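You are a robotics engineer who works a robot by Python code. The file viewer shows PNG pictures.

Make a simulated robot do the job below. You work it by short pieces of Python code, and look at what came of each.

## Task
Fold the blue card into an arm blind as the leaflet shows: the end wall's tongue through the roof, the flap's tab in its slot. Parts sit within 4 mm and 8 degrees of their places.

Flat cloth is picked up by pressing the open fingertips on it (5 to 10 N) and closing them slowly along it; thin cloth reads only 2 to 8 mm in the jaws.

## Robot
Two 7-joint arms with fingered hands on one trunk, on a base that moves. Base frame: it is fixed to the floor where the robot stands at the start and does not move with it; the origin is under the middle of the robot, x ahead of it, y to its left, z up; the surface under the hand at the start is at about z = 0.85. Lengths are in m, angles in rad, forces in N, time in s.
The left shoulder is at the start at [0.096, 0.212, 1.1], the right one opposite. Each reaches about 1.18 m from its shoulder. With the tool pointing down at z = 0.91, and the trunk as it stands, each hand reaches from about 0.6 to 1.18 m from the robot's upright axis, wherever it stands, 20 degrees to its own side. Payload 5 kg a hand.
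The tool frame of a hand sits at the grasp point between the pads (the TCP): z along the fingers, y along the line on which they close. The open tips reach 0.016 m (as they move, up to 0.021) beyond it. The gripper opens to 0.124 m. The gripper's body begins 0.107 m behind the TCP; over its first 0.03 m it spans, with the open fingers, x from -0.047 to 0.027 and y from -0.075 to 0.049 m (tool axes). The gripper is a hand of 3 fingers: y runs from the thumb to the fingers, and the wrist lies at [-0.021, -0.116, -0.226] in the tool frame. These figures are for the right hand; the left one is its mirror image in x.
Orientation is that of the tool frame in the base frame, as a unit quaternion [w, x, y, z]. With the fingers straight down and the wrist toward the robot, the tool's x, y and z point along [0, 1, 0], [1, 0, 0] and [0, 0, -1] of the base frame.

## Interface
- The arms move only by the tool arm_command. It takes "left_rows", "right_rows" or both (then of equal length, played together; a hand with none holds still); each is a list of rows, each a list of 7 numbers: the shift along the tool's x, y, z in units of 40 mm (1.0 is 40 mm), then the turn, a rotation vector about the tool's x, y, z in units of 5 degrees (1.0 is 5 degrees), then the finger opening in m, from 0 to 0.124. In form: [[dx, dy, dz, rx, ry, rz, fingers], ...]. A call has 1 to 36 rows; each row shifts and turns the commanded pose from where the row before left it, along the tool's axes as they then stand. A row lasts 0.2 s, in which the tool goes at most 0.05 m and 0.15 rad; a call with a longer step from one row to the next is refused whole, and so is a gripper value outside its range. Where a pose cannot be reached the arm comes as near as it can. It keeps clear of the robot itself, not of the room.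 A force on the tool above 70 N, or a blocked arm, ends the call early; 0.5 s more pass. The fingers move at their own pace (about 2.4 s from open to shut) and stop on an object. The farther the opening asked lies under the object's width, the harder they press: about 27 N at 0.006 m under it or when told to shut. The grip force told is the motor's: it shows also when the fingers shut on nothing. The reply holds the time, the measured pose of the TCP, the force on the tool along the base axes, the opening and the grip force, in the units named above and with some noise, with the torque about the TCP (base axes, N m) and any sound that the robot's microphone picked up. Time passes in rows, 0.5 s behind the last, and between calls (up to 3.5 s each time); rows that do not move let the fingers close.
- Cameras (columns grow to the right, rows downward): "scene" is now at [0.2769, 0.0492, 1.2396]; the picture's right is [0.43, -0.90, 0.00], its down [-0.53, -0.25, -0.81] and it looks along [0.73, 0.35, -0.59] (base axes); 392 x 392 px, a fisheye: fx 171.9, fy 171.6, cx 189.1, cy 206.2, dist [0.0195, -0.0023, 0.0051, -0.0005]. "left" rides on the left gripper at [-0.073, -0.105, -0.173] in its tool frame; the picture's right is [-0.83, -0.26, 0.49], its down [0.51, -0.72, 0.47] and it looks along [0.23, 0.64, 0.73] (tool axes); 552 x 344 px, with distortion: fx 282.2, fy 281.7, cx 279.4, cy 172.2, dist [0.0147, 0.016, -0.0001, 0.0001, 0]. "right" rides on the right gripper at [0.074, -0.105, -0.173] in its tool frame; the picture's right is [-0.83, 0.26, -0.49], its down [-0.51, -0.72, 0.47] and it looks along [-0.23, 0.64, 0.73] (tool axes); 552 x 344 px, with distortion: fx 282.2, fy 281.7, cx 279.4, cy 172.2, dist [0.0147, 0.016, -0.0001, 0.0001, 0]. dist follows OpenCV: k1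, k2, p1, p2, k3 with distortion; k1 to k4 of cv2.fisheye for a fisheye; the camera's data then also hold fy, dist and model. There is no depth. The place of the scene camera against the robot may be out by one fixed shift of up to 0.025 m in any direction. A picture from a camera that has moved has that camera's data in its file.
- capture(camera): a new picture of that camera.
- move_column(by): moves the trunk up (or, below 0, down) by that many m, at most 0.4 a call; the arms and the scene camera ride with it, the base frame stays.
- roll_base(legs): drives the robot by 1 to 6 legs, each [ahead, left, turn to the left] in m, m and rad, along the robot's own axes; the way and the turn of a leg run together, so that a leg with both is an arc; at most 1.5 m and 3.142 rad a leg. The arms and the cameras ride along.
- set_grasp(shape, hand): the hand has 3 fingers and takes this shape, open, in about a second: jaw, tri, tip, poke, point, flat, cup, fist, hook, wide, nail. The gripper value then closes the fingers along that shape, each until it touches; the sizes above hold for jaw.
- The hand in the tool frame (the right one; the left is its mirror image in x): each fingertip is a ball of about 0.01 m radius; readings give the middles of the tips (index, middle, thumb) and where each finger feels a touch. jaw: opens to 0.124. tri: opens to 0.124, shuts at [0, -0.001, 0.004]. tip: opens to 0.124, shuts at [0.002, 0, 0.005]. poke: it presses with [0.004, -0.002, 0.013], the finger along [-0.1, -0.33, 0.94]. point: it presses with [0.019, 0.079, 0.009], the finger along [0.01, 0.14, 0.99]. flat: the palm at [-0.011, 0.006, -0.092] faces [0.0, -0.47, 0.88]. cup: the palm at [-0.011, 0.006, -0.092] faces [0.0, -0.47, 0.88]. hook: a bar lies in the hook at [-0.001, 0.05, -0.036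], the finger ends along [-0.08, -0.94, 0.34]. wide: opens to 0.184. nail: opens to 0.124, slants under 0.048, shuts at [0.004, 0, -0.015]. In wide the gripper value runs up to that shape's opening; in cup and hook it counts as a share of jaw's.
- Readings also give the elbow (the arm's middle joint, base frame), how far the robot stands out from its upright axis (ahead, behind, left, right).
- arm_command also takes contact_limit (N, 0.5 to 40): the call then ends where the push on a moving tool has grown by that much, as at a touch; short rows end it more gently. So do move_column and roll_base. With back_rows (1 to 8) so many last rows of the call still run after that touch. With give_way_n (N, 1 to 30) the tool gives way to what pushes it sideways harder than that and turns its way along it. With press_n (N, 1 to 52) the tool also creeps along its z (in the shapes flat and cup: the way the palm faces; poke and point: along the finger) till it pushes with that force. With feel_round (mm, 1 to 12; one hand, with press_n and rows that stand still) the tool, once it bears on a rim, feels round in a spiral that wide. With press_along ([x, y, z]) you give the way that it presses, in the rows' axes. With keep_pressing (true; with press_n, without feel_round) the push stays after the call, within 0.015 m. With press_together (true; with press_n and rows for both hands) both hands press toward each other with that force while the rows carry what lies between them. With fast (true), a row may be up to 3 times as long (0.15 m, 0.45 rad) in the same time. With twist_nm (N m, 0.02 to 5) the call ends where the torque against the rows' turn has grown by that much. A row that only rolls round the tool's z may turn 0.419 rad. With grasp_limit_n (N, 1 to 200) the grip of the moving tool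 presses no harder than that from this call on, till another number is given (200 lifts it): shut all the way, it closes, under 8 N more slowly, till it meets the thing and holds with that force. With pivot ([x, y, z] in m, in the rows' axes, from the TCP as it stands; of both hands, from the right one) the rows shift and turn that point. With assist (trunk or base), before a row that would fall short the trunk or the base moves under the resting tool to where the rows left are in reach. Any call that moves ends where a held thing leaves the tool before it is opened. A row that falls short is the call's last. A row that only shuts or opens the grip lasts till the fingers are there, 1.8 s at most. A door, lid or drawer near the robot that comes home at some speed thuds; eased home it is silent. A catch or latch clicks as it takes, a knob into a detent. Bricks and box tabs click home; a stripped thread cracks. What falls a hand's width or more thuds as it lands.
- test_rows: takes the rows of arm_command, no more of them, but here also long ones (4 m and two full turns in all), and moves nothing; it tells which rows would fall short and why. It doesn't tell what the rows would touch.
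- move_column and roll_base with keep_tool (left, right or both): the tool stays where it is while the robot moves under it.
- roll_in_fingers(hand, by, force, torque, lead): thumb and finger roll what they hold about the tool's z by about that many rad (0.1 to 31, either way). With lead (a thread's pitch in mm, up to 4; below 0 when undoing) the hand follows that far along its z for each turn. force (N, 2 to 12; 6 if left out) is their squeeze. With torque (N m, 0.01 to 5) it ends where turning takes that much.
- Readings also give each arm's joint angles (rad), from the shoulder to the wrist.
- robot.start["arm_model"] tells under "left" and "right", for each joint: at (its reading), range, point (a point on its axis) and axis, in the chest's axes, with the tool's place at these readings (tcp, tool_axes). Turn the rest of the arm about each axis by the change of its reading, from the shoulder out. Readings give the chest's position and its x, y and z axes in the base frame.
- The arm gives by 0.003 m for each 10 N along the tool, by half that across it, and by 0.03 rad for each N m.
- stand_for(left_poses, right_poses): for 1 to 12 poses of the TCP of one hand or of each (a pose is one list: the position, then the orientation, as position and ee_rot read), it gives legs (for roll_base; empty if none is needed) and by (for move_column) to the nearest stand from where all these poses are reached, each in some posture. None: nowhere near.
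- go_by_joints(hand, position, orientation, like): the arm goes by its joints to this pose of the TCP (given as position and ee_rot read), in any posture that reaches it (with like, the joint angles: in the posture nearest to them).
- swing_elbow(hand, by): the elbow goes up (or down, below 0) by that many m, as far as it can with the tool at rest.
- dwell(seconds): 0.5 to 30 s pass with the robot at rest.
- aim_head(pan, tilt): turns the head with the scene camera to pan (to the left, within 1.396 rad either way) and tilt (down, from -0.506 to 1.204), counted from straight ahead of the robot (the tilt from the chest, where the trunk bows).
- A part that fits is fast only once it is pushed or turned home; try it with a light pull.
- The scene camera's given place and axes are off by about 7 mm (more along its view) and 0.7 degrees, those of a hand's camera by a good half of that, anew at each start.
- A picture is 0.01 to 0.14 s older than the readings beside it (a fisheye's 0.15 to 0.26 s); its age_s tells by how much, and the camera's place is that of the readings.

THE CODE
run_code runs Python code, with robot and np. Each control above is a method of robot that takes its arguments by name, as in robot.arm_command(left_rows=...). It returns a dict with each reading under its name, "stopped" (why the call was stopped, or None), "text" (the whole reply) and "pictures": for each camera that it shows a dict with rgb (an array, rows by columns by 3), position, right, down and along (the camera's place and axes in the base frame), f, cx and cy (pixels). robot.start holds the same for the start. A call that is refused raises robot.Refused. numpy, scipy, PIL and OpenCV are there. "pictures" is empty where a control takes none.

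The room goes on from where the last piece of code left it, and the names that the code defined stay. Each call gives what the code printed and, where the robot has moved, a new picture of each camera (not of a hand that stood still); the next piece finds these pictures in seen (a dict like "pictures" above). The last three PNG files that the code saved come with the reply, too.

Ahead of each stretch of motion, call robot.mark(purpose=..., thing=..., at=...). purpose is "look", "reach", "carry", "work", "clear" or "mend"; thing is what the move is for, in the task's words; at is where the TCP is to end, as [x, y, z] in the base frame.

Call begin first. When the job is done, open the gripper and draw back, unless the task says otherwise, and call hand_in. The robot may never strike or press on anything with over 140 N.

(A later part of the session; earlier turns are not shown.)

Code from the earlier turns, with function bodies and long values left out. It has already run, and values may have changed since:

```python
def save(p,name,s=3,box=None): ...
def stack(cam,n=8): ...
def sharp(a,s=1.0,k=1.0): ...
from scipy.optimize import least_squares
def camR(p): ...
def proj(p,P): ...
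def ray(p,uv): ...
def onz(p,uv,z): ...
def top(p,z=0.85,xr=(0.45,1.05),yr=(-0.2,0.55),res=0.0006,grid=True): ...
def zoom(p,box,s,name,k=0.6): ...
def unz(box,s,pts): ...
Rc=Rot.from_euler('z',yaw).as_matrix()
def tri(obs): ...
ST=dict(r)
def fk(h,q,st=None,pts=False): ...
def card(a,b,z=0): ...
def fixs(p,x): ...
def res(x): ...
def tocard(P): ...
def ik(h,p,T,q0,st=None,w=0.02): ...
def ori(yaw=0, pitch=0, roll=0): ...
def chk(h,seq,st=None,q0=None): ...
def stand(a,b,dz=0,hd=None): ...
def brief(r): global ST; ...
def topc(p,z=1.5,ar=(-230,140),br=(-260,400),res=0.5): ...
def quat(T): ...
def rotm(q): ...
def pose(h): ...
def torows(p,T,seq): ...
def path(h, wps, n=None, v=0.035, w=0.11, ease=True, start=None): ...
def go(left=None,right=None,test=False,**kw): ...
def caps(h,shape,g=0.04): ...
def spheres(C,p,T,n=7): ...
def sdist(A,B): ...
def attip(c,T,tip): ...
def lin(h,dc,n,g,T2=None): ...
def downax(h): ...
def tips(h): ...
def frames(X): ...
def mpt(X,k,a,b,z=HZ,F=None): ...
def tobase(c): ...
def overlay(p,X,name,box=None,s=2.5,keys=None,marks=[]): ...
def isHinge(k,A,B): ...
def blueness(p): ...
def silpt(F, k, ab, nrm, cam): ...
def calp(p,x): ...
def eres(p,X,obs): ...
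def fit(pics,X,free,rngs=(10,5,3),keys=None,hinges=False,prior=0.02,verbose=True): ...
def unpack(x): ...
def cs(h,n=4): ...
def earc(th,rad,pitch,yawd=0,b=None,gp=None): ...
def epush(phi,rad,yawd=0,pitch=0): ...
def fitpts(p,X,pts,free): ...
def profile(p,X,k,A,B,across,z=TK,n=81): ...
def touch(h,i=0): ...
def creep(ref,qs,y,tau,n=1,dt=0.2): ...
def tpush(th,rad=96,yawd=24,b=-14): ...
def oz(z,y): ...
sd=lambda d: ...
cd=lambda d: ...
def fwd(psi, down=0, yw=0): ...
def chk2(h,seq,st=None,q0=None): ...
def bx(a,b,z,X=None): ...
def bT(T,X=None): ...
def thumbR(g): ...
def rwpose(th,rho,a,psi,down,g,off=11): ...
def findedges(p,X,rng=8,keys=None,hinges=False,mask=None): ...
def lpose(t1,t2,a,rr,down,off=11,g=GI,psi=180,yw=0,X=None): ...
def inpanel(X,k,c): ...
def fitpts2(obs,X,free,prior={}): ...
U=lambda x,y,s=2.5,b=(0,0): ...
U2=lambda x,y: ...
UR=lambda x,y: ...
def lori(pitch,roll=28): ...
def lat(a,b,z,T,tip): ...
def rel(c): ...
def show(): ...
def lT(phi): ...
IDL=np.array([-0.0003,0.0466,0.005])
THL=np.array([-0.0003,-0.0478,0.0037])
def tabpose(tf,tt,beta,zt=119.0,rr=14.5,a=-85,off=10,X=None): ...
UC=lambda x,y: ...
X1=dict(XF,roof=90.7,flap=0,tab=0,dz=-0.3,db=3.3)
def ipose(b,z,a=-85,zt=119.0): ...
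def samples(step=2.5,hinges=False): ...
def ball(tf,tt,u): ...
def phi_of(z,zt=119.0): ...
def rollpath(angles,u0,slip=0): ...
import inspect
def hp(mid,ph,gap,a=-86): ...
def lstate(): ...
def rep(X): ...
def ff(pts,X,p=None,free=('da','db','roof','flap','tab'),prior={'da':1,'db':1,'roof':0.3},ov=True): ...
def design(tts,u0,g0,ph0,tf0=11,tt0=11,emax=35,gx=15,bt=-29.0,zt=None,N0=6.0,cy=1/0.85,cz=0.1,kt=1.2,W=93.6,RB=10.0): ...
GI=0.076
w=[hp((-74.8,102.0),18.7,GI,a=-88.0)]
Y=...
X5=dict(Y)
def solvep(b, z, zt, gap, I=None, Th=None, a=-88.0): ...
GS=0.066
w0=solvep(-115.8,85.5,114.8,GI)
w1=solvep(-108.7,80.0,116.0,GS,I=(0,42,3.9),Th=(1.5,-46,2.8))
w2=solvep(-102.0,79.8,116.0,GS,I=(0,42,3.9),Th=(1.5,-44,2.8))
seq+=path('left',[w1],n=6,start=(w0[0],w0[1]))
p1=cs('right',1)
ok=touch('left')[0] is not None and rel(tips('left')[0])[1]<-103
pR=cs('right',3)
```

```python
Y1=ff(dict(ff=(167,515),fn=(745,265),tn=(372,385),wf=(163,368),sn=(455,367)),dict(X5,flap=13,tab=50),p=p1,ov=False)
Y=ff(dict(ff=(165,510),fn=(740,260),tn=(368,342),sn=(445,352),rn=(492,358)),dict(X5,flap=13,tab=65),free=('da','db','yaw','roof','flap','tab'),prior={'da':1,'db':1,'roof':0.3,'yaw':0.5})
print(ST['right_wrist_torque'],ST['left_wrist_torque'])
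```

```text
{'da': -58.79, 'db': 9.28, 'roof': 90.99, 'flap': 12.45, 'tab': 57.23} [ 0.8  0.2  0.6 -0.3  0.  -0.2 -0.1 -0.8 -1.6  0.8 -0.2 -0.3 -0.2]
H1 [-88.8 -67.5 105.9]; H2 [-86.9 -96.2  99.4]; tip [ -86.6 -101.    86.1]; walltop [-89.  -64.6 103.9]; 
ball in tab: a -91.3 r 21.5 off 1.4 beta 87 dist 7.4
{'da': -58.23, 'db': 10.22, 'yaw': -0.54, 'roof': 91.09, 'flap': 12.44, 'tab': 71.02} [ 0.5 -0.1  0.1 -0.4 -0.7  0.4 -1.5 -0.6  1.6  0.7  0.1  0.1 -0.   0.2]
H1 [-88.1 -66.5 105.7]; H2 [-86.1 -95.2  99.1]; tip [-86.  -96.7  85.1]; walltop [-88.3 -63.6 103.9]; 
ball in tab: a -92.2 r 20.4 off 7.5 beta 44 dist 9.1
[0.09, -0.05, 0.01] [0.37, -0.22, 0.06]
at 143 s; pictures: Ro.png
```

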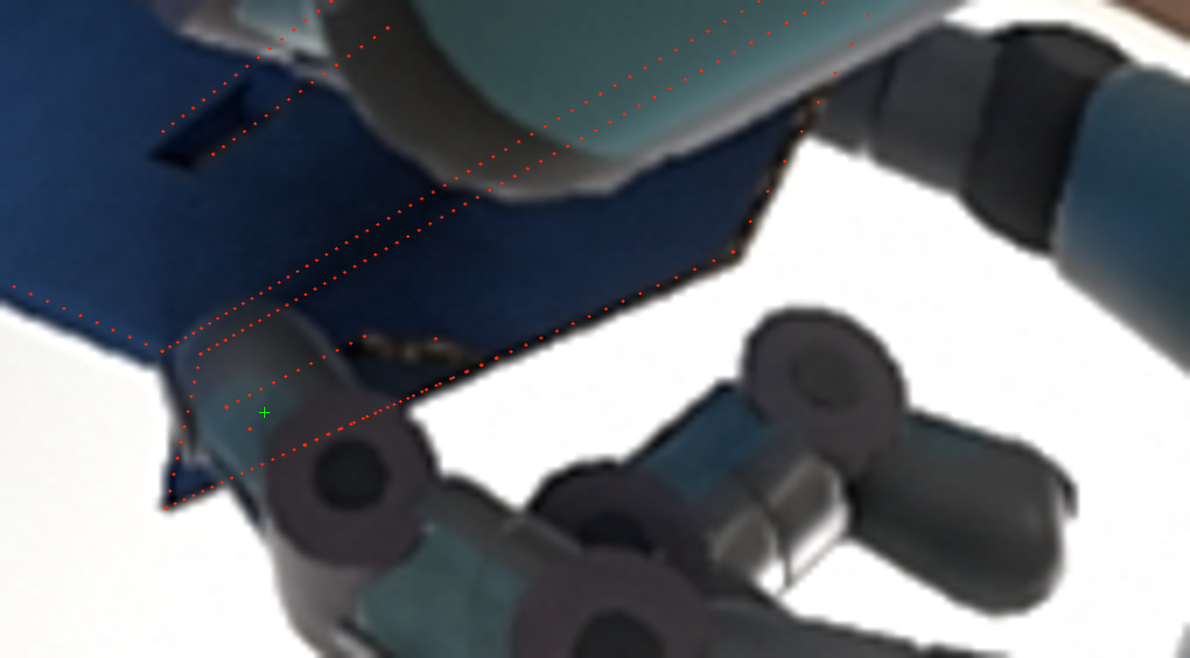

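```python
w=solvep(-97.0,81.8,116.6,GS,a=-88.5)
robot.mark(purpose='work',thing="flap's tab",at=list(map(float,w[0])))
r=go(left=path('left',[w],n=4));lstate();print(ST['right_wrist_torque'],ST['left_wrist_torque'])
pR=cs('right',3);zoom(pR,(250,250,420,344),7,'R.png')
```

```text
plan phi 23.0 mid [-87.9 -59.   97.2] thumb [-85.8 -20.6 116.6]
t 144.3 stopped: None
  left card [-150.6  -57.6  102.2] F [-1.4 -3.8  7.9] gap 0.0713 grip 6.2 q [ 2.62  0.3  -1.98  1.54  1.78 -0.88 -0.7 ]
  right card [-199.1  -64.4   48.8] F [ 1.4  2.6 -2.3] gap 0.0023 grip 26.7 q [ 1.76  1.02 -1.44  2.15 -0.31 -0.43  0.08]
  | left_fingertips: [[-0.0012, 0.0398, 0.0041], [0.0129, -0.002, -0.0714], [0.0044, -0.0398, 0.0036]]
  | left_touch: [[0.0014, 0.0327, 0.0005], -, [-0.0008, -0.0441, 0.0156]]
  | right_fingertips: [[0.0088, 0.0085, 0.0041], [-0.016, 0.01, 0.0045], [0.0006, -0.0083, 0.0019]]
  | right_touch: [[0.0087, 0.0016, 0.0033], [-0.0156, 0.0018, 0.0046], [0.0013, -0.0005, 0.0028]]
  | left joints allow a turn about the tool's z of: [2.443, -3.316]
t 144.3 mid [-88.1 -60.1  98.4] phi 22.5 gap 0.0713 grip 6.2 F [-1.4 -3.8  7.9] tips tool [[-1.2, 39.8, 4.1], [4.4, -39.8, 3.6]]
L tips [array([-89.4, -97.1,  82.4]), array([-112.3,  -87.1,  166.2]), array([-83.9, -25.2, 116.4])] touch [array([-88.8, -92.4,  89.2]), None, array([-82.8, -16.1, 106.1])]
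[0.1, -0.05, 0.03] [0.38, -0.25, 0.01]
at 144 s; pictures: scene, left, R.png
```

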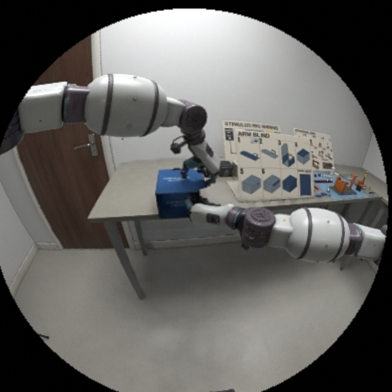

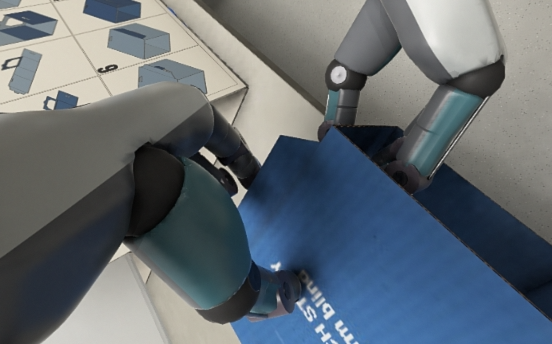

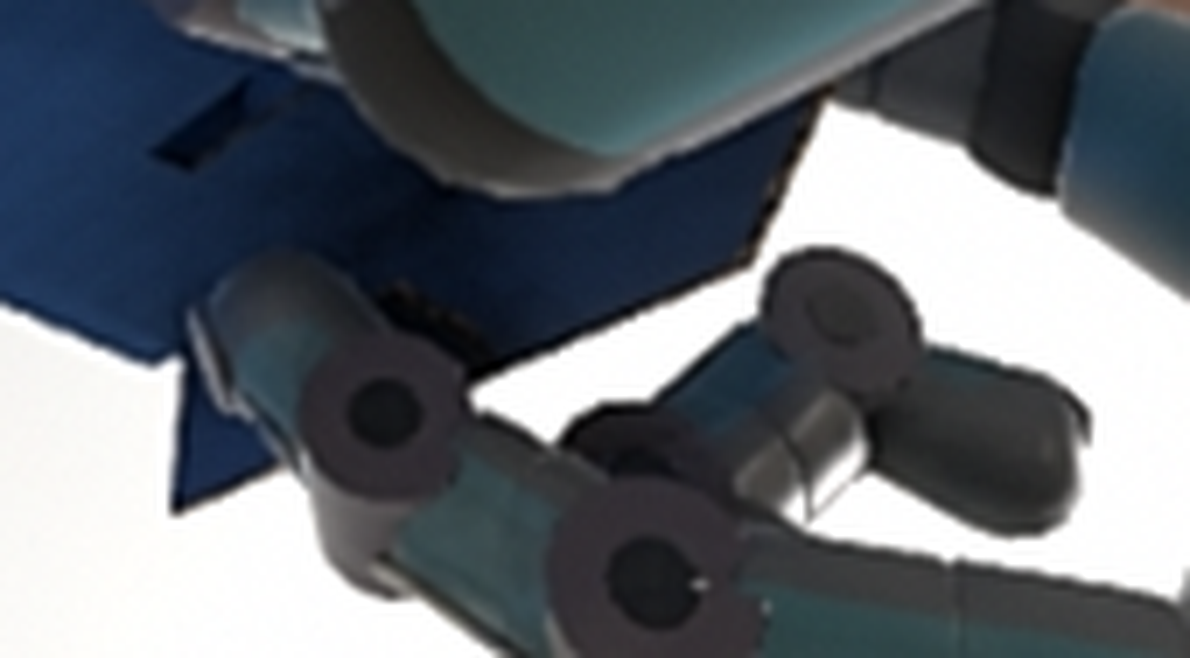

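```python
zoom(pR,(285,275,345,315),18,'R.png',k=0.8)
Y=ff(dict(ff=(175,517),fn=(752,264),tn=(397,288),sn=(470,328),rn=(503,368),wf=(157,367),hf=(185,355)),dict(X5,flap=10,tab=105),free=('da','db','yaw','roof','flap','tab'),prior={'da':1,'db':1,'roof':0.3,'yaw':0.5})
```

```text
{'da': -57.62, 'db': 10.17, 'yaw': -0.92, 'roof': 91.35, 'flap': 7.07, 'tab': 111.01} [ 0.2  0.9  0.4  0.4 -0.4 -0.1 -2.2 -1.5  1.7  0.8 -0.1 -0.6  0.4 -0.1
  0.4  0.1  0.4 -0.2]
H1 [-87.9 -66.5 105. ]; H2 [-86.1 -95.7 101. ]; tip [-86.5 -88.9  88.7]; walltop [-88.1 -63.7 103.9]; 
ball in tab: a -93.4 r 15.7 off 10.1 beta 10 dist 9.2
at 144 s; pictures: R.png, Ro.png
```

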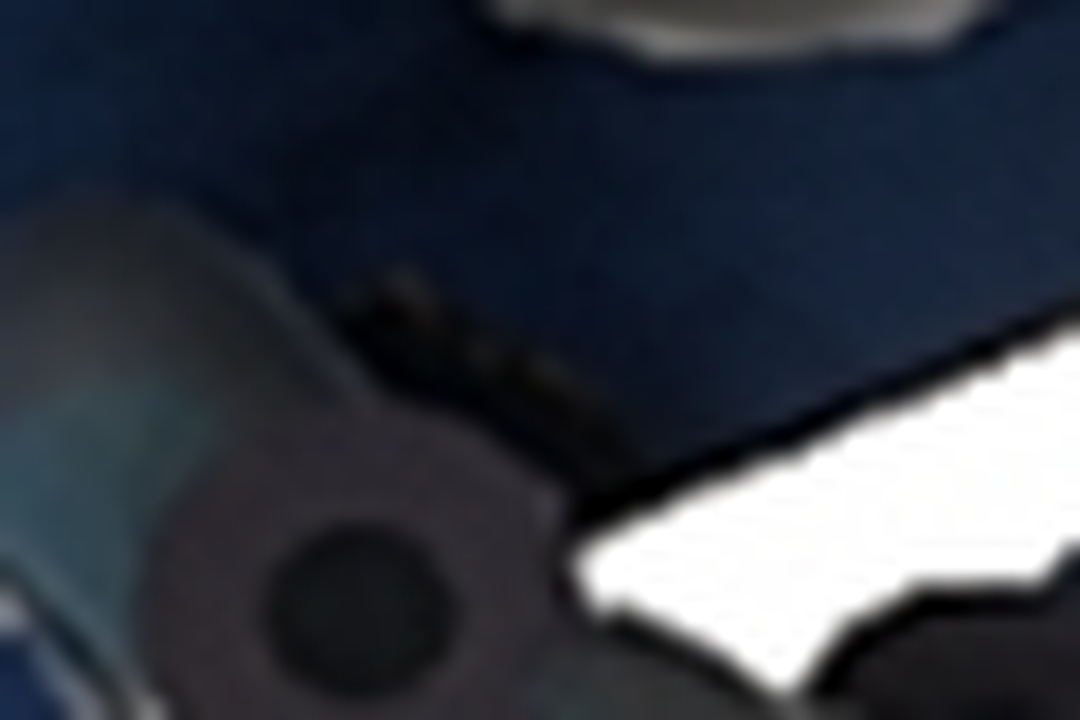

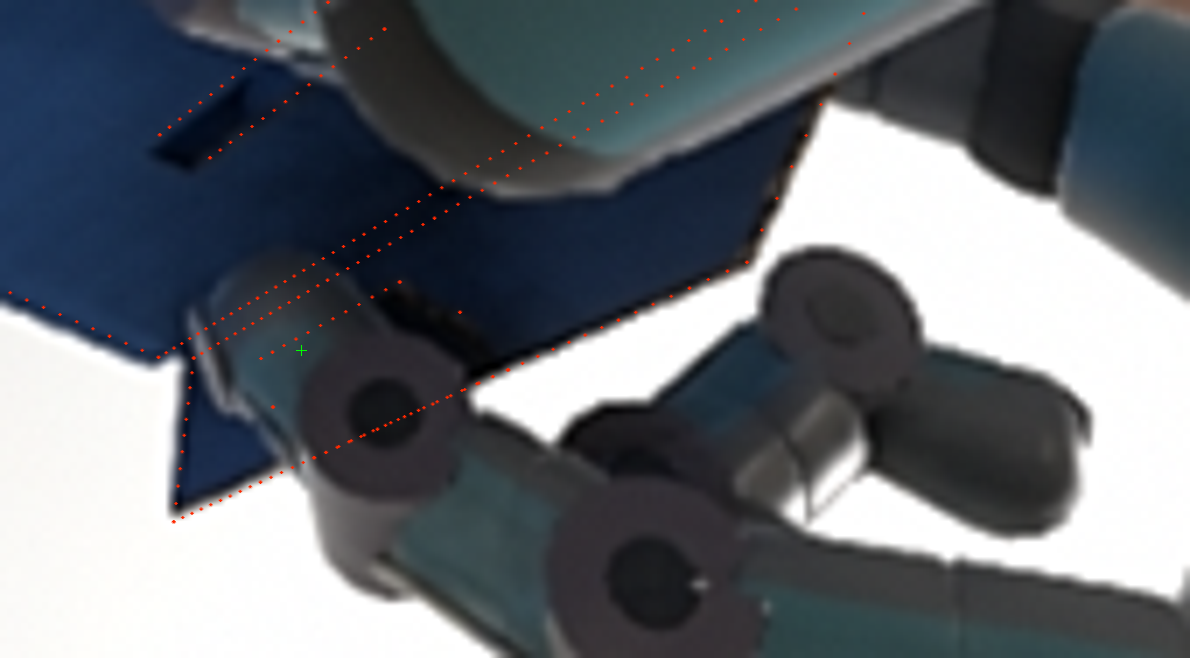

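```python
w=solvep(-93.2,84.6,116.5,GS,a=-89.4)
robot.mark(purpose='work',thing="flap's tab",at=list(map(float,w[0])))
seq=path('left',[w],n=3);seq+=[seq[-1]]*7
r=go(left=seq);lstate();print(ST['right_wrist_torque'],ST['left_wrist_torque'])
pR=cs('right',4);zoom(pR,(250,250,420,344),7,'R.png');zoom(pR,(285,275,345,315),18,'R2.png',k=0.8)
```

```text
plan phi 21.7 mid [-88.1 -55.7  99.5] thumb [-84.  -20.2 116.5]
t 146.4 stopped: None
  left card [-151.6  -52.2  103.4] F [-1.6 -5.1  6.7] gap 0.0713 grip 6.6 q [ 2.62  0.32 -1.98  1.54  1.8  -0.86 -0.71]
  right card [-197.7  -64.4   47.7] F [ 1.8  3.9 -0.2] gap 0.0023 grip 27.4 q [ 1.76  1.02 -1.44  2.15 -0.3  -0.43  0.07]
  | left_mean force: [-2.07, -4.66, 6.98]
  | left_fingertips: [[-0.0012, 0.0398, 0.0041], [0.0129, -0.002, -0.0714], [0.0033, -0.0379, 0.0019]]
  | left_touch: [[0.0011, 0.0329, 0.0007], -, [-0.0003, -0.044, 0.0148]]
  | right_mean force: [2.33, 2.77, -0.54]
  | right_fingertips: [[0.0088, 0.0085, 0.0041], [-0.016, 0.01, 0.0045], [0.0006, -0.0083, 0.0019]]
  | right_touch: [[0.0094, 0.0017, 0.0027], [-0.0161, 0.0025, 0.0034], [0.0008, 0.0002, 0.0033]]
  | left joints allow a turn about the tool's z of: [2.443, -3.316]
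t 146.4 mid [-89.6 -54.8  99.6] phi 21.1 gap 0.0713 grip 6.6 F [-1.6 -5.1  6.7] tips tool [[-1.2, 39.8, 4.1], [3.3, -37.9, 1.9]]
L tips [array([-90.8, -92.3,  84.5]), array([-113. ,  -80.5,  168.2]), array([-87.3, -21.6, 117. ])] touch [array([-90.3, -87.4,  90.9]), None, array([-84.5, -11.2, 107. ])]
[0.08, 0.0, 0.05] [0.39, -0.18, -0.02]
at 146 s; pictures: scene, left, R.png, R2.png
```

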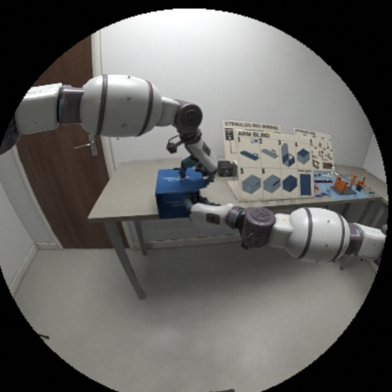

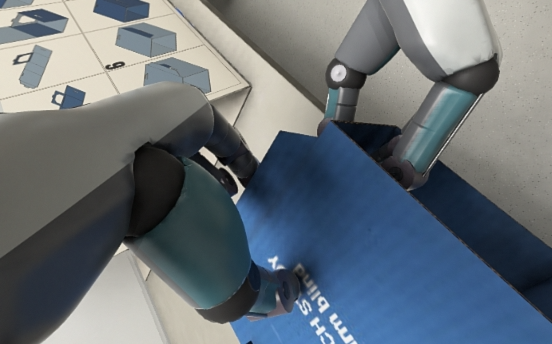

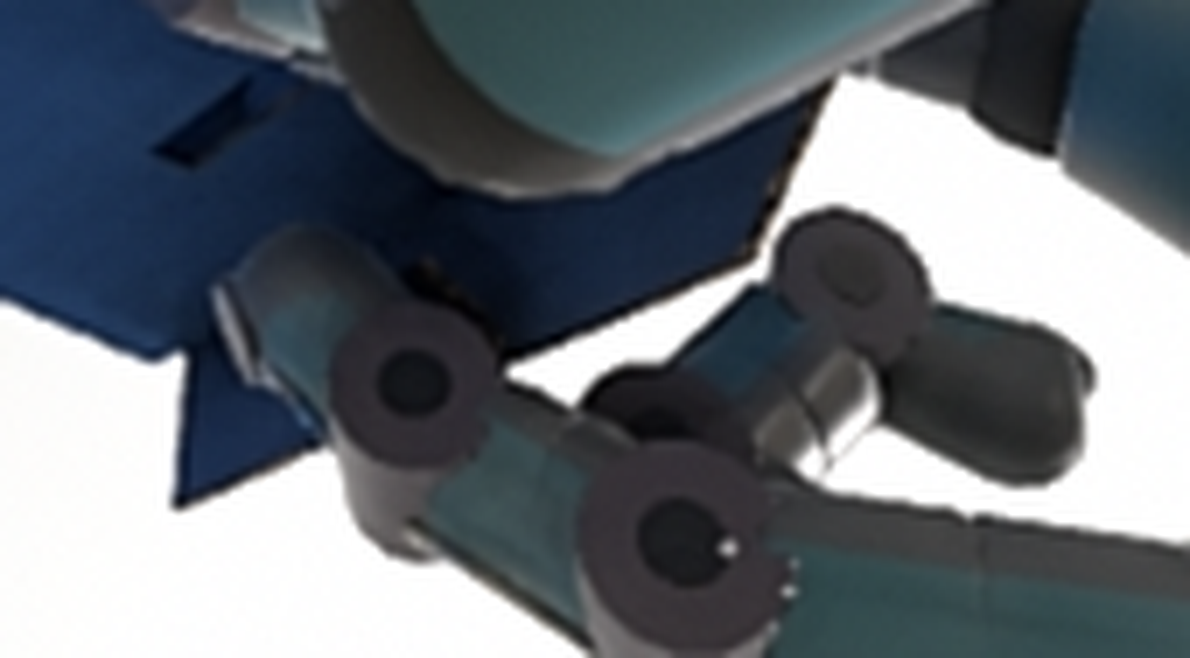

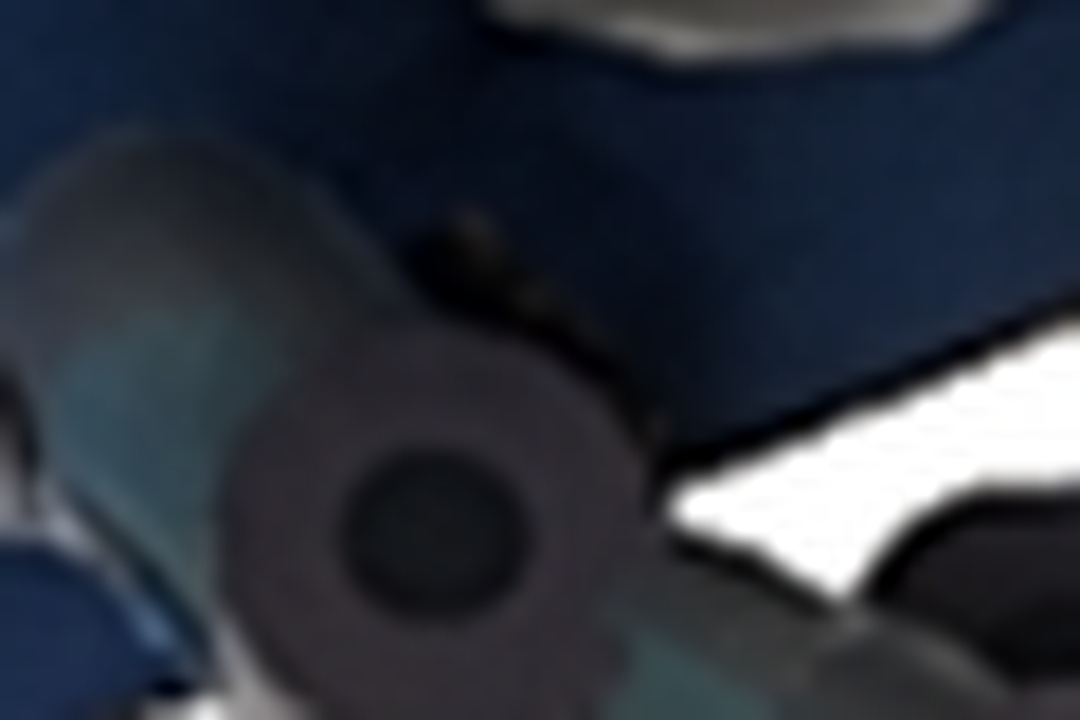

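```python
def ff(pts,X,p=None,free=('da','db','yaw','roof','flap','tab'),prior={'da':1,'db':1,'roof':0.3,'yaw':0.5},ov=True,zt=1.0):
    p=p or pR
    M=dict(ff=('flap',-18,349.5,0.5),fn=('flap',-152,349.5,0),rf=('flap',-61.5,349.5,0.5),rn=('flap',-108.5,349.5,0),tf=('tab',-67,363.6,zt),tn=('tab',-103,363.6,zt),hf=('flap',-1,320,2),wf=('rw',12,-172.5,0),sf=('tab',-61.5,357.5,zt),sn=('tab',-108.5,357.5,zt))
    Z=fitpts2([(p,M[k],UC(*v)) for k,v in pts.items()],X,list(free),prior);rep(Z)
    c=tips('left')[0];q=inpanel(Z,'tab',c);print('ball in tab: a',q[0],'r %.1f'%(q[1]-349.5),'off %.1f'%(1-q[2]),'beta %.0f'%np.degrees(np.arctan2(q[1]-363.6,-q[2])),'dist %.1f'%np.hypot(max(q[1]-363.6,0),q[2]))
    if ov: overlay(p,Z,'Ro.png',(250,250,420,344),7,keys=['rw','flap','tab'],marks=[c])
    return Z
Y=ff(dict(ff=(178,510),fn=(755,257),tn=(427,264),wf=(157,363),hf=(187,350)),dict(Y,flap=7,tab=122))
```

```text
{'da': -58.51, 'db': 12.06, 'yaw': -0.82, 'roof': 91.29, 'flap': 6.21, 'tab': 128.79} [-0.   1.3  0.2  0.4 -0.5 -1.  -0.3 -0.7 -0.   0.  -0.4  0.9 -0.1  0.1]
H1 [-88.8 -64.7 105.2]; H2 [-87.  -93.9 101.7]; tip [-87.6 -83.9  91.8]; walltop [-89.  -61.8 103.9]; 
ball in tab: a -93.7 r 13.3 off 10.9 beta -5 dist 9.9
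at 146 s; pictures: Ro.png
```

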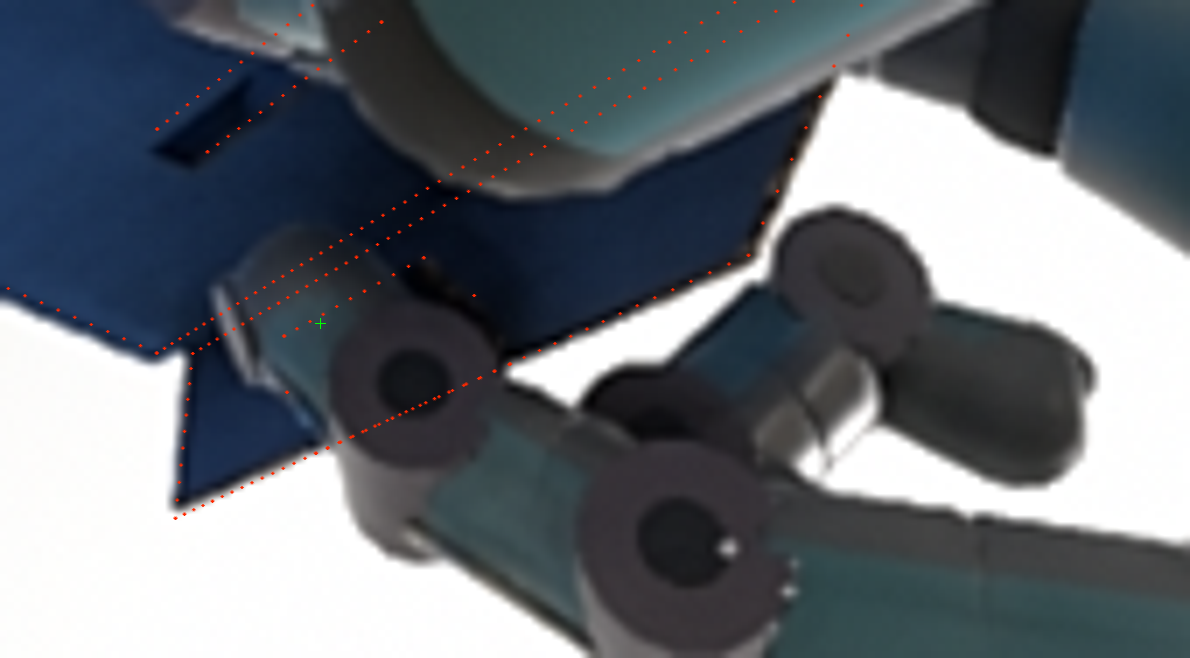

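```python
GI=0.076;I0=(0,47.8,4.8);T0=(0.5,-49.5,4.2)
w=[solvep(-111.5,85.5,117.0,GI,I=I0,Th=T0,a=-91),solvep(-113.5,101,119.0,GI,I=I0,Th=T0,a=-93)]
robot.mark(purpose='reach',thing="flap",at=list(map(float,w[-1][0])))
seq=path('left',[w[0]],n=4);seq+=path('left',[w[1]],n=4,start=(w[0][0],w[0][1]))
r=go(left=seq);lstate()
pR=cs('right',6);zoom(pR,(250,250,420,344),7,'R.png');zoom(pR,(268,275,338,325),16,'R2.png',k=0.8)
```

```text
plan phi 18.7 mid [-91.  -65.7 101. ] thumb [-90.  -19.4 117. ]
plan phi 10.5 mid [-93.1 -65.9 109.8] thumb [-92.  -17.9 119. ]
t 148.5 stopped: None
  left card [-151.7  -60.   112.1] F [1.7 1.4 6.1] gap 0.0763 grip 0.0 q [ 2.58  0.41 -1.92  1.59  1.84 -0.74 -0.73]
  right card [-198.4  -65.2   47.8] F [-2.5 -0.2 -1.3] gap 0.0024 grip 26.9 q [ 1.76  1.02 -1.44  2.15 -0.3  -0.43  0.07]
  | left_fingertips: [[0.0004, 0.0483, 0.0051], [0.0136, -0.0042, -0.0576], [-0.0006, -0.0488, 0.0046]]
  | left_touch: [-, -, [-0.0051, -0.057, 0.0153]]
  | right_fingertips: [[0.0088, 0.0085, 0.0041], [-0.0155, 0.0094, 0.0042], [0.0006, -0.0083, 0.0019]]
  | right_touch: [[0.009, 0.0012, 0.0034], [-0.016, 0.002, 0.003], [0.0012, 0.0005, 0.0029]]
  | left joints allow a turn about the tool's z of: [2.618, -0.349]
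t 148.5 mid [-89.  -63.5 107.9] phi 9.2 gap 0.0763 grip 0.0 F [1.7 1.4 6.1] tips tool [[0.4, 48.3, 5.1], [-0.6, -48.8, 4.6]]
L tips [array([ -88.5, -111.6,   99.2]), array([-105.9,  -70.2,  168.8]), array([-88.7, -15.9, 115.7])] touch [None, None, array([-87.5,  -5.9, 105.7])]
at 149 s; pictures: scene, left, R.png, R2.png
```

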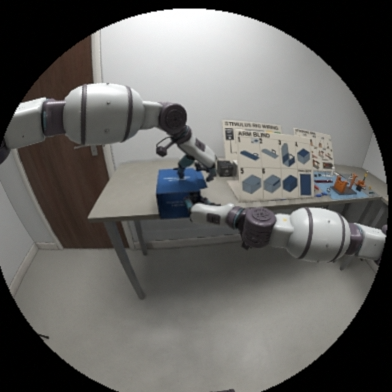

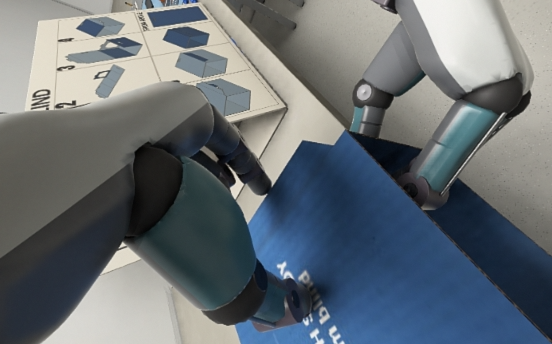

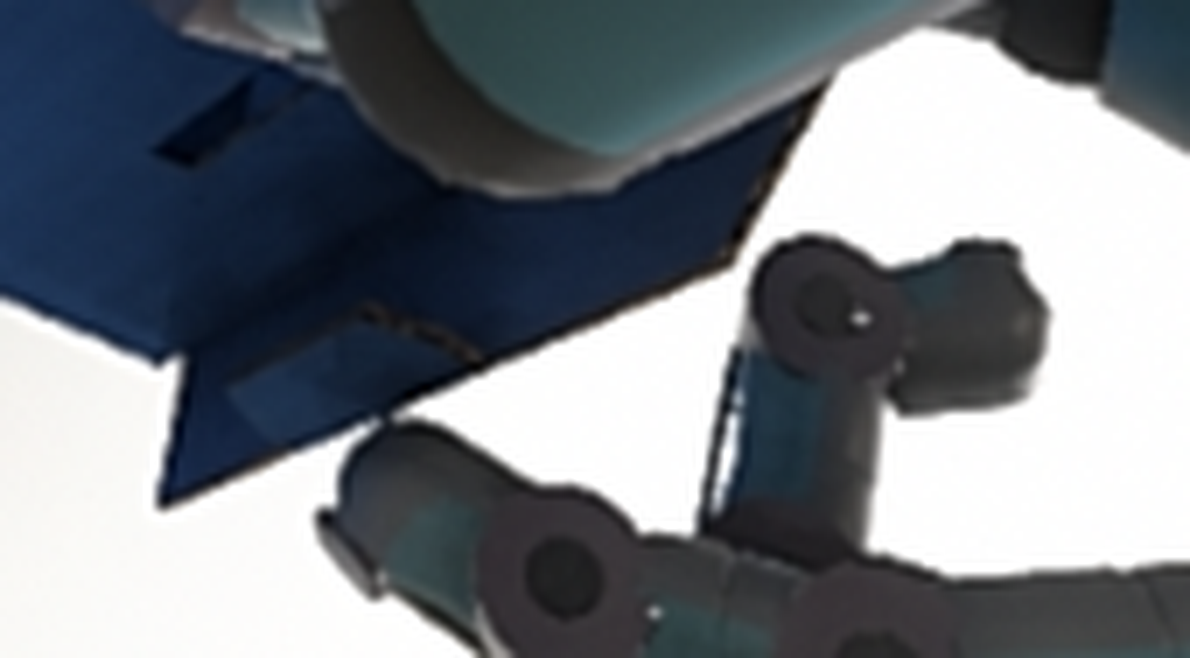

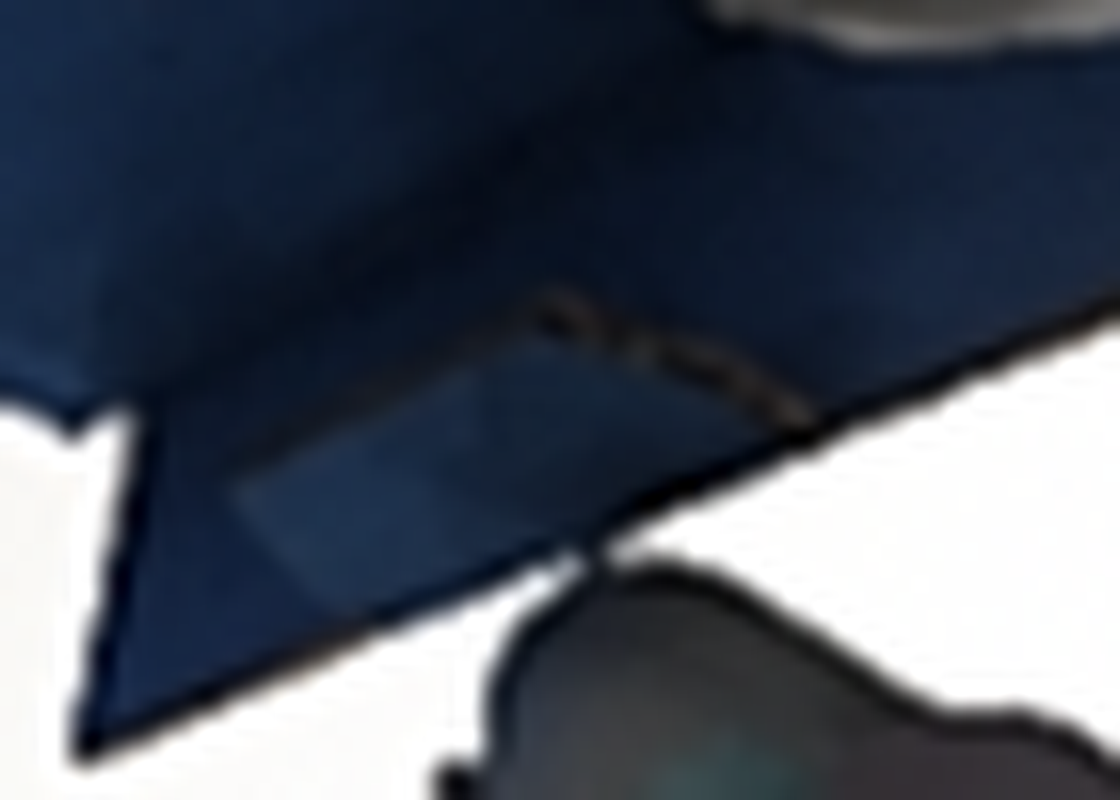

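```python
V=lambda x,y:U(x,y,16,(268,275))
obs=[(pR,('tab',-67,363.6,0),V(228,492)),(pR,('tab',-103,363.6,0),V(538,335)),(pR,('tab',-103,363.6,2),V(555,288)),(pR,('tab',-108.5,349.5,1),V(818,425)),(pR,('tab',-61.5,349.5,0),V(345,630)),
(pR,('flap',-18,349.5,0.5),V(82,768)),(pR,('flap',-1,320,2),V(135,405)),(pR,('rw',12,-172.5,0),V(72,440)),(pR,('flap',-152,349.5,0),UC(733,262))]
Y=fitpts2(obs,dict(Y,flap=13,tab=90,db=10),['da','db','yaw','roof','flap','tab'],prior={'da':1,'db':1,'roof':0.3,'yaw':0.5});rep(Y);X6=dict(Y)
overlay(pR,Y,'Ro.png',(262,255,342,328),14,keys=['rw','flap','tab'])
for t in (80,85,90,95,100):
    Z=dict(Y,tab=t);print(t,[np.round((proj(pR,tobase(mpt(Z,'tab',*m)))-(268,275)+.5)*16) for m in [(-67,363.6,0),(-103,363.6,0),(-108.5,357.5,1),(-108.5,349.5,1),(-61.5,357.5,0),(-61.5,349.5,0)]])
zoom(pR,(262,250,302,280),28,'R2.png',k=0.8)
```

```text
{'da': -59.52, 'db': 10.53, 'yaw': -0.56, 'roof': 91.36, 'flap': 11.14, 'tab': 86.92} [-0.6 -0.1 -0.6 -0.7 -0.9 -0.1  0.4  0.2  2.3  1.  -0.1  0.6  0.2  0.2
 -0.3 -0.8 -0.5 -0.2 -0.5  0.3  0.1  0.3]
H1 [-89.4 -66.3 105. ]; H2 [-87.4 -95.1  98.9]; tip [-87.6 -92.9  85. ]; walltop [-89.6 -63.4 103.9]; 
80 [array([211., 523.]), array([523., 358.]), array([687., 361.]), array([824., 428.]), array([263., 589.]), array([385., 647.])]
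85 [array([216., 500.]), array([527., 333.]), array([690., 347.]), array([824., 428.]), array([265., 576.]), array([383., 646.])]
90 [array([222., 478.]), array([533., 310.]), array([694., 334.]), array([824., 428.]), array([268., 563.]), array([382., 645.])]
95 [array([231., 458.]), array([541., 288.]), array([699., 322.]), array([824., 428.]), array([272., 551.]), array([381., 644.])]
100 [array([240., 438.]), array([551., 267.]), array([705., 311.]), array([824., 428.]), array([276., 540.]), array([380., 643.])]
at 149 s; pictures: Ro.png, R2.png
```

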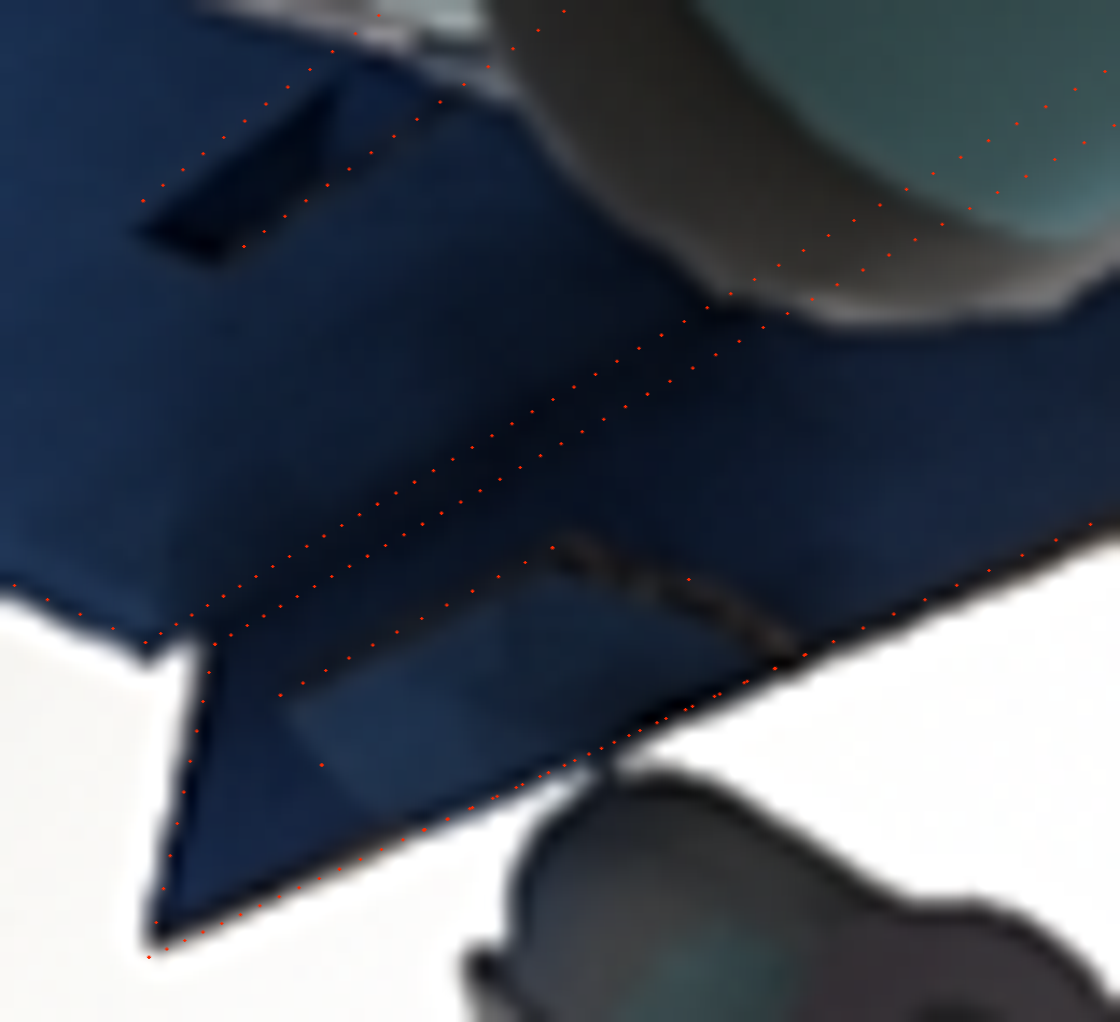

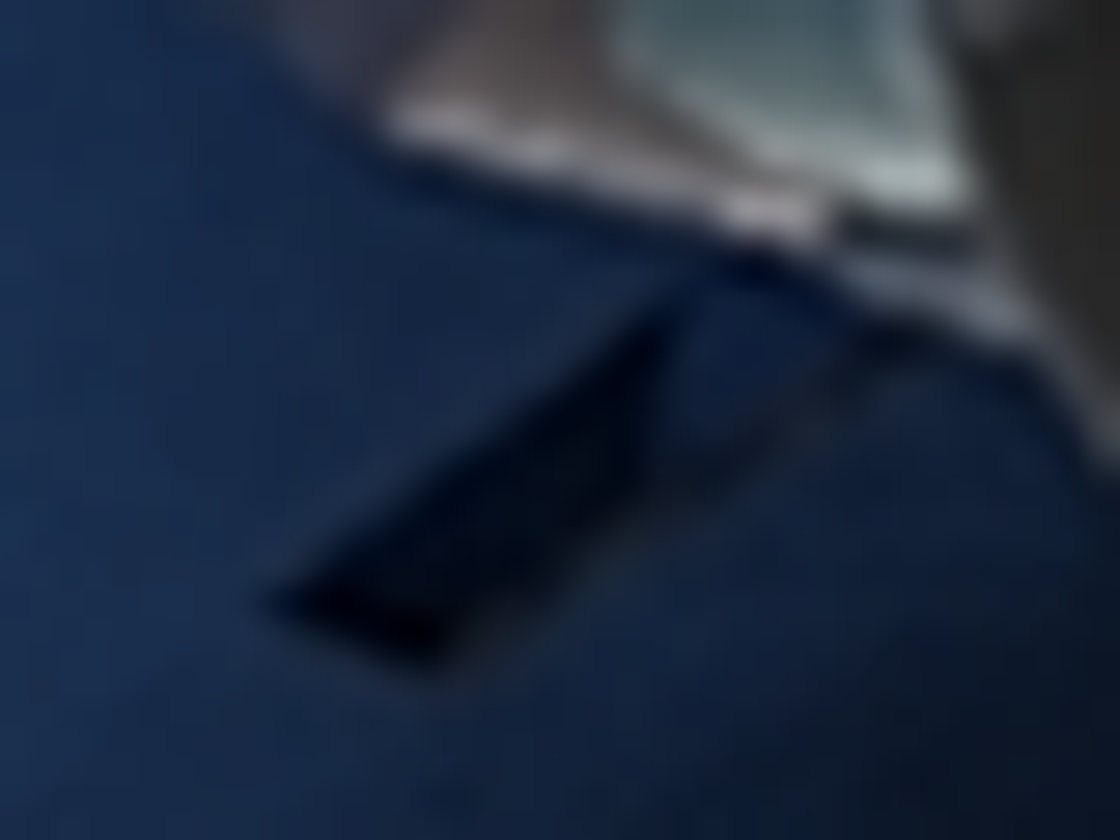

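```python
V18=lambda x,y:U(x,y,18,(285,275));VA=lambda x,y:U(x,y,16,(265,295))
sets=[
 (dict(flap=11,tab=10),dict(ff=VA(140,472),fn=UC(750,266),rf=VA(458,318),rn=VA(885,125),tfo=VA(388,535),tno=VA(712,412),hf=VA(187,102),wf=VA(108,142))),
 (dict(flap=14,tab=22),dict(ff=VA(127,440),fn=UC(737,260),rn=VA(885,122),tno=VA(655,305),hf=VA(195,97),wf=VA(137,135))),
 (dict(flap=12,tab=70),dict(ff=UC(165,510),fn=UC(740,260),tnm=UC(368,342),rn=UC(492,360))),
 (dict(flap=7,tab=108),dict(ff=UC(175,517),fn=UC(752,264),tni=V18(405,270),e=V18(590,540),wf=UC(157,367),hf=UC(185,355))),
 (dict(flap=6,tab=127),dict(ff=UC(178,510),fn=UC(755,257),tni=V18(475,210),e=V18(690,490),wf=UC(157,363),hf=UC(187,350))),
 (dict(flap=11,tab=87),dict(ff=V(82,768),fn=UC(733,262),tfo=V(228,492),tno=V(538,335),tni=V(555,288),e=V(820,440),hf=V(135,405),wf=V(72,440)))]
def bundle(fixLT=None):
    g0=np.array([14.1,-67,-103,-18,-152,-61.5,-108.5,-1,12]);gs=np.array([1.0 if fixLT is None else 1e-3,2,2,2,2,2,2,2,2])
    if fixLT: g0[0]=fixLT
    pk=['da','db','yaw','roof','flap','tab'];ps=np.array([1.5,1.5,0.5,0.25,30,30])
    P0=np.array([[dict(X6,roof=91.1,**s[0])[k] for k in pk] for s in sets])
    def f(x):
        g=x[:9];P=x[9:].reshape(-1,6);res=[(g-g0)/gs*0.5,((P-P0)/ps*0.5).ravel()]
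        M=dict(ff=('flap',g[3],349.5,.5),fn=('flap',g[4],349.5,0),rf=('flap',g[5],349.5,.5),rn=('flap',g[6],349.5,0),tfo=('tab',g[1],349.5+g[0],0),tno=('tab',g[2],349.5+g[0],0),tnm=('tab',g[2],349.5+g[0],1),tni=('tab',g[2],349.5+g[0],2),hf=('flap',g[7],320,2),wf=('rw',g[8],-172.5,0))
        for (s0,pts),q in zip(sets,P):
            X=dict(X6,**dict(zip(pk,q)))
            for k,uv in pts.items():
                if k=='e':
                    A,B=proj(pR,tobase([mpt(X,'flap',-100,349.5,0),mpt(X,'flap',-140,349.5,0)]));d=(B-A)/np.linalg.norm(B-A);res.append([(uv-A)@[d[1],-d[0]]])
                else: res.append(proj(pR,tobase(mpt(X,*M[k])))-uv)
        return np.concatenate(res)
    o=least_squares(f,np.r_[g0,P0.ravel()]);C=np.linalg.inv(o.jac.T@o.jac)*0.25
    print('cost %.2f'%o.cost,np.round(o.x[:9],1),'sd LT %.2f'%np.sqrt(C[0,0]),'sd tab %.1f'%np.sqrt(C[-1,-1]));print(np.round(o.x[9:].reshape(-1,6),1));return o
o=bundle()
W=lambda x,y:U(x,y,28,(262,250))
F=frames(X6);R_,t_=F['rw'];cam=tocard(pR['position'])
def onpanel(p,X,k,uv,z=0):
    R_,t_=frames(X)[k];c=tocard(p['position']);d=Rc.T@ray(p,uv) if np.ndim(ray(p,uv))==1 else None
    o=R_.T@(c-t_);d=R_.T@d;return np.round(o+d*(z-o[2])/d[2],1)
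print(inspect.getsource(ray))
for uv in [(265,600),(445,688),(690,290),(900,375)]: print(onpanel(pR,X6,'rw',W(*uv)))
print('wall corner',onpanel(pR,X6,'rw',V(72,440)))
```

```text
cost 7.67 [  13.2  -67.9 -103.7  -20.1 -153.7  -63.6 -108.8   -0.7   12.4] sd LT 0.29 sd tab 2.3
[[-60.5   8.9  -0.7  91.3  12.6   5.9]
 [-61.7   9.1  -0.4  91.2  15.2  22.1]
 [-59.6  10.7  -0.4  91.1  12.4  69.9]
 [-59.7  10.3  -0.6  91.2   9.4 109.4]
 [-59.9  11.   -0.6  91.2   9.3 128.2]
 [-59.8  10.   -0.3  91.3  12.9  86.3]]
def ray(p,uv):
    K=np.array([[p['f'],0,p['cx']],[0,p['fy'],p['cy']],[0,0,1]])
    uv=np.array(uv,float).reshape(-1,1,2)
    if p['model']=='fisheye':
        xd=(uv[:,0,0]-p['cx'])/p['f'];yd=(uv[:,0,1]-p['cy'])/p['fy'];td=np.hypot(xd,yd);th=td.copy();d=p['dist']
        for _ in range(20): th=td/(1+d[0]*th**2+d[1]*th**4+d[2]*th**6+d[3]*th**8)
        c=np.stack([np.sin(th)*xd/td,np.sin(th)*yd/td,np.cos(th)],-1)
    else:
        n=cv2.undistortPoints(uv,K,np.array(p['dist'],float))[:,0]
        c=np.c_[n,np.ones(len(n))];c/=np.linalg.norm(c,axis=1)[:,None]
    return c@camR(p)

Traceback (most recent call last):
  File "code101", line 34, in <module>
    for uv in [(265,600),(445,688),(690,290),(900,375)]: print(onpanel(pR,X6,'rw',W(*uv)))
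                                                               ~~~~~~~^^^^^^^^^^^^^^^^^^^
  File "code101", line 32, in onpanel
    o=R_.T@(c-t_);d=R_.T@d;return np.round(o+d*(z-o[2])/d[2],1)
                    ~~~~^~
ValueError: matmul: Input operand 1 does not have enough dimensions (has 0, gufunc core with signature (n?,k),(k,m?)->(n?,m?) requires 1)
at 149 s; pictures: none, as the robot has not moved
```

```python
def onpanel(p,X,k,uv,z=0):
    R_,t_=frames(X)[k];c=tocard(p['position']);d=Rc.T@ray(p,uv)[0]
    o=R_.T@(c-t_);d=R_.T@d;return np.round(o+d*(z-o[2])/d[2],1)
X7=dict(X6,**dict(zip(['da','db','yaw','roof','flap','tab'],o.x[-6:])));rep(X7)
for X in (X6,X7):
    print([onpanel(pR,X,'rw',W(*uv)) for uv in [(265,600),(445,688),(690,290),(900,375)]],'wall corner',onpanel(pR,X,'rw',V(72,440)))
    # wall's outer face placed so that its far top corner is at a=12
    for z in (-1,-2,-3): print(z,[onpanel(pR,X,'rw',W(*uv),z) for uv in [(265,600),(445,688)]],onpanel(pR,X,'rw',V(72,440),z))
```

```text
H1 [-89.3 -66.8 105.2]; H2 [-87.2 -95.4  98.3]; tip [-87.4 -93.   84.4]; walltop [-89.5 -63.9 103.9]; 
[array([ -57.9, -139.2,   -0. ]), array([ -57.4, -146.6,   -0. ]), array([ -90. , -139.8,    0. ]), array([ -90.8, -147.2,    0. ])] wall corner [  13.7 -173.8    0. ]
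-1 [array([ -59.9, -138.5,   -1. ]), array([ -59.5, -145.8,   -1. ])] [  11.  -172.8   -1. ]
-2 [array([ -62. , -137.8,   -2. ]), array([ -61.6, -145.1,   -2. ])] [   8.4 -171.8   -2. ]
-3 [array([ -64.1, -137.1,   -3. ]), array([ -63.7, -144.4,   -3. ])] [   5.7 -170.9   -3. ]
[array([ -58.7, -138.9,    0. ]), array([ -58.3, -146.3,    0. ]), array([ -91. , -139.4,    0. ]), array([ -91.7, -146.8,    0. ])] wall corner [  13.4 -173.7    0. ]
-1 [array([ -60.8, -138.2,   -1. ]), array([ -60.4, -145.6,   -1. ])] [  10.7 -172.7   -1. ]
-2 [array([ -62.9, -137.5,   -2. ]), array([ -62.5, -144.8,   -2. ])] [   8.  -171.7   -2. ]
-3 [array([ -65. , -136.9,   -3. ]), array([ -64.6, -144.1,   -3. ])] [   5.3 -170.8   -3. ]
at 149 s; pictures: none, as the robot has not moved
```

```python
w00=solvep(-108.5,84.0,115.7,GI,I=I0,Th=T0,a=-88.5)
w0=solvep(-101.5,78.5,115.6,GI,I=I0,Th=T0,a=-88.5)
w1=solvep(-95.5,82.5,116.3,GS,I=(-0.5,40.2,4),Th=(2,-43.5,2.8),a=-88.5)
robot.mark(purpose='work',thing="flap's tab",at=list(map(float,w1[0])))
seq=path('left',[w00,w0],n=6);seq+=path('left',[w1],n=5,start=(w0[0],w0[1]))
r=go(left=seq,grasp_limit_n=6);lstate()
pR=cs('right',4);zoom(pR,(250,250,420,344),7,'R.png');zoom(pR,(285,275,345,315),18,'R2.png',k=0.8)
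```

```text
plan phi 18.8 mid [-88.5 -62.7  99.6] thumb [-87.5 -16.5 115.7]
plan phi 22.2 mid [-88.5 -56.7  96.8] thumb [-87.4 -11.5 115.6]
plan phi 22.6 mid [-87.8 -57.7  97.8] thumb [-86.1 -18.9 116.3]
t 151.4 stopped: None
  left card [-152.6  -55.4  101.6] F [-2.2  0.   6.3] gap 0.0719 grip 6.2 q [ 2.63  0.31 -1.99  1.54  1.81 -0.87 -0.71]
  right card [-198.4  -64.5   47.6] F [ 1.6 -0.1 -1.7] gap 0.0024 grip 26.6 q [ 1.77  1.02 -1.44  2.15 -0.3  -0.43  0.07]
  | left_fingertips: [[-0.0005, 0.0399, 0.0047], [0.0114, -0.0031, -0.0714], [0.0013, -0.0456, 0.0024]]
  | left_touch: [[-0.0033, 0.0379, -0.0141], -, [-0.004, -0.0496, 0.0151]]
  | right_fingertips: [[0.0088, 0.0085, 0.0041], [-0.0155, 0.0094, 0.0042], [0.0006, -0.0083, 0.0019]]
  | right_touch: [[0.009, 0.0021, 0.0035], [-0.0152, 0.0022, 0.0026], [0.0012, -0.0004, 0.0037]]
  | left joints allow a turn about the tool's z of: [2.443, -3.316]
t 151.4 mid [-90.3 -58.1  97.8] phi 21.8 gap 0.0719 grip 6.2 F [-2.2  0.   6.3] tips tool [[-0.5, 39.9, 4.7], [1.3, -45.6, 2.4]]
L tips [array([-90.7, -95.4,  82. ]), array([-114.8,  -83.3,  166. ]), array([-89.5, -17.5, 117.2])] touch [array([-101.8,  -99.4,   97.1]), None, array([-88.3,  -8.5, 106. ])]
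at 151 s; pictures: scene, left, R.png, R2.png
```

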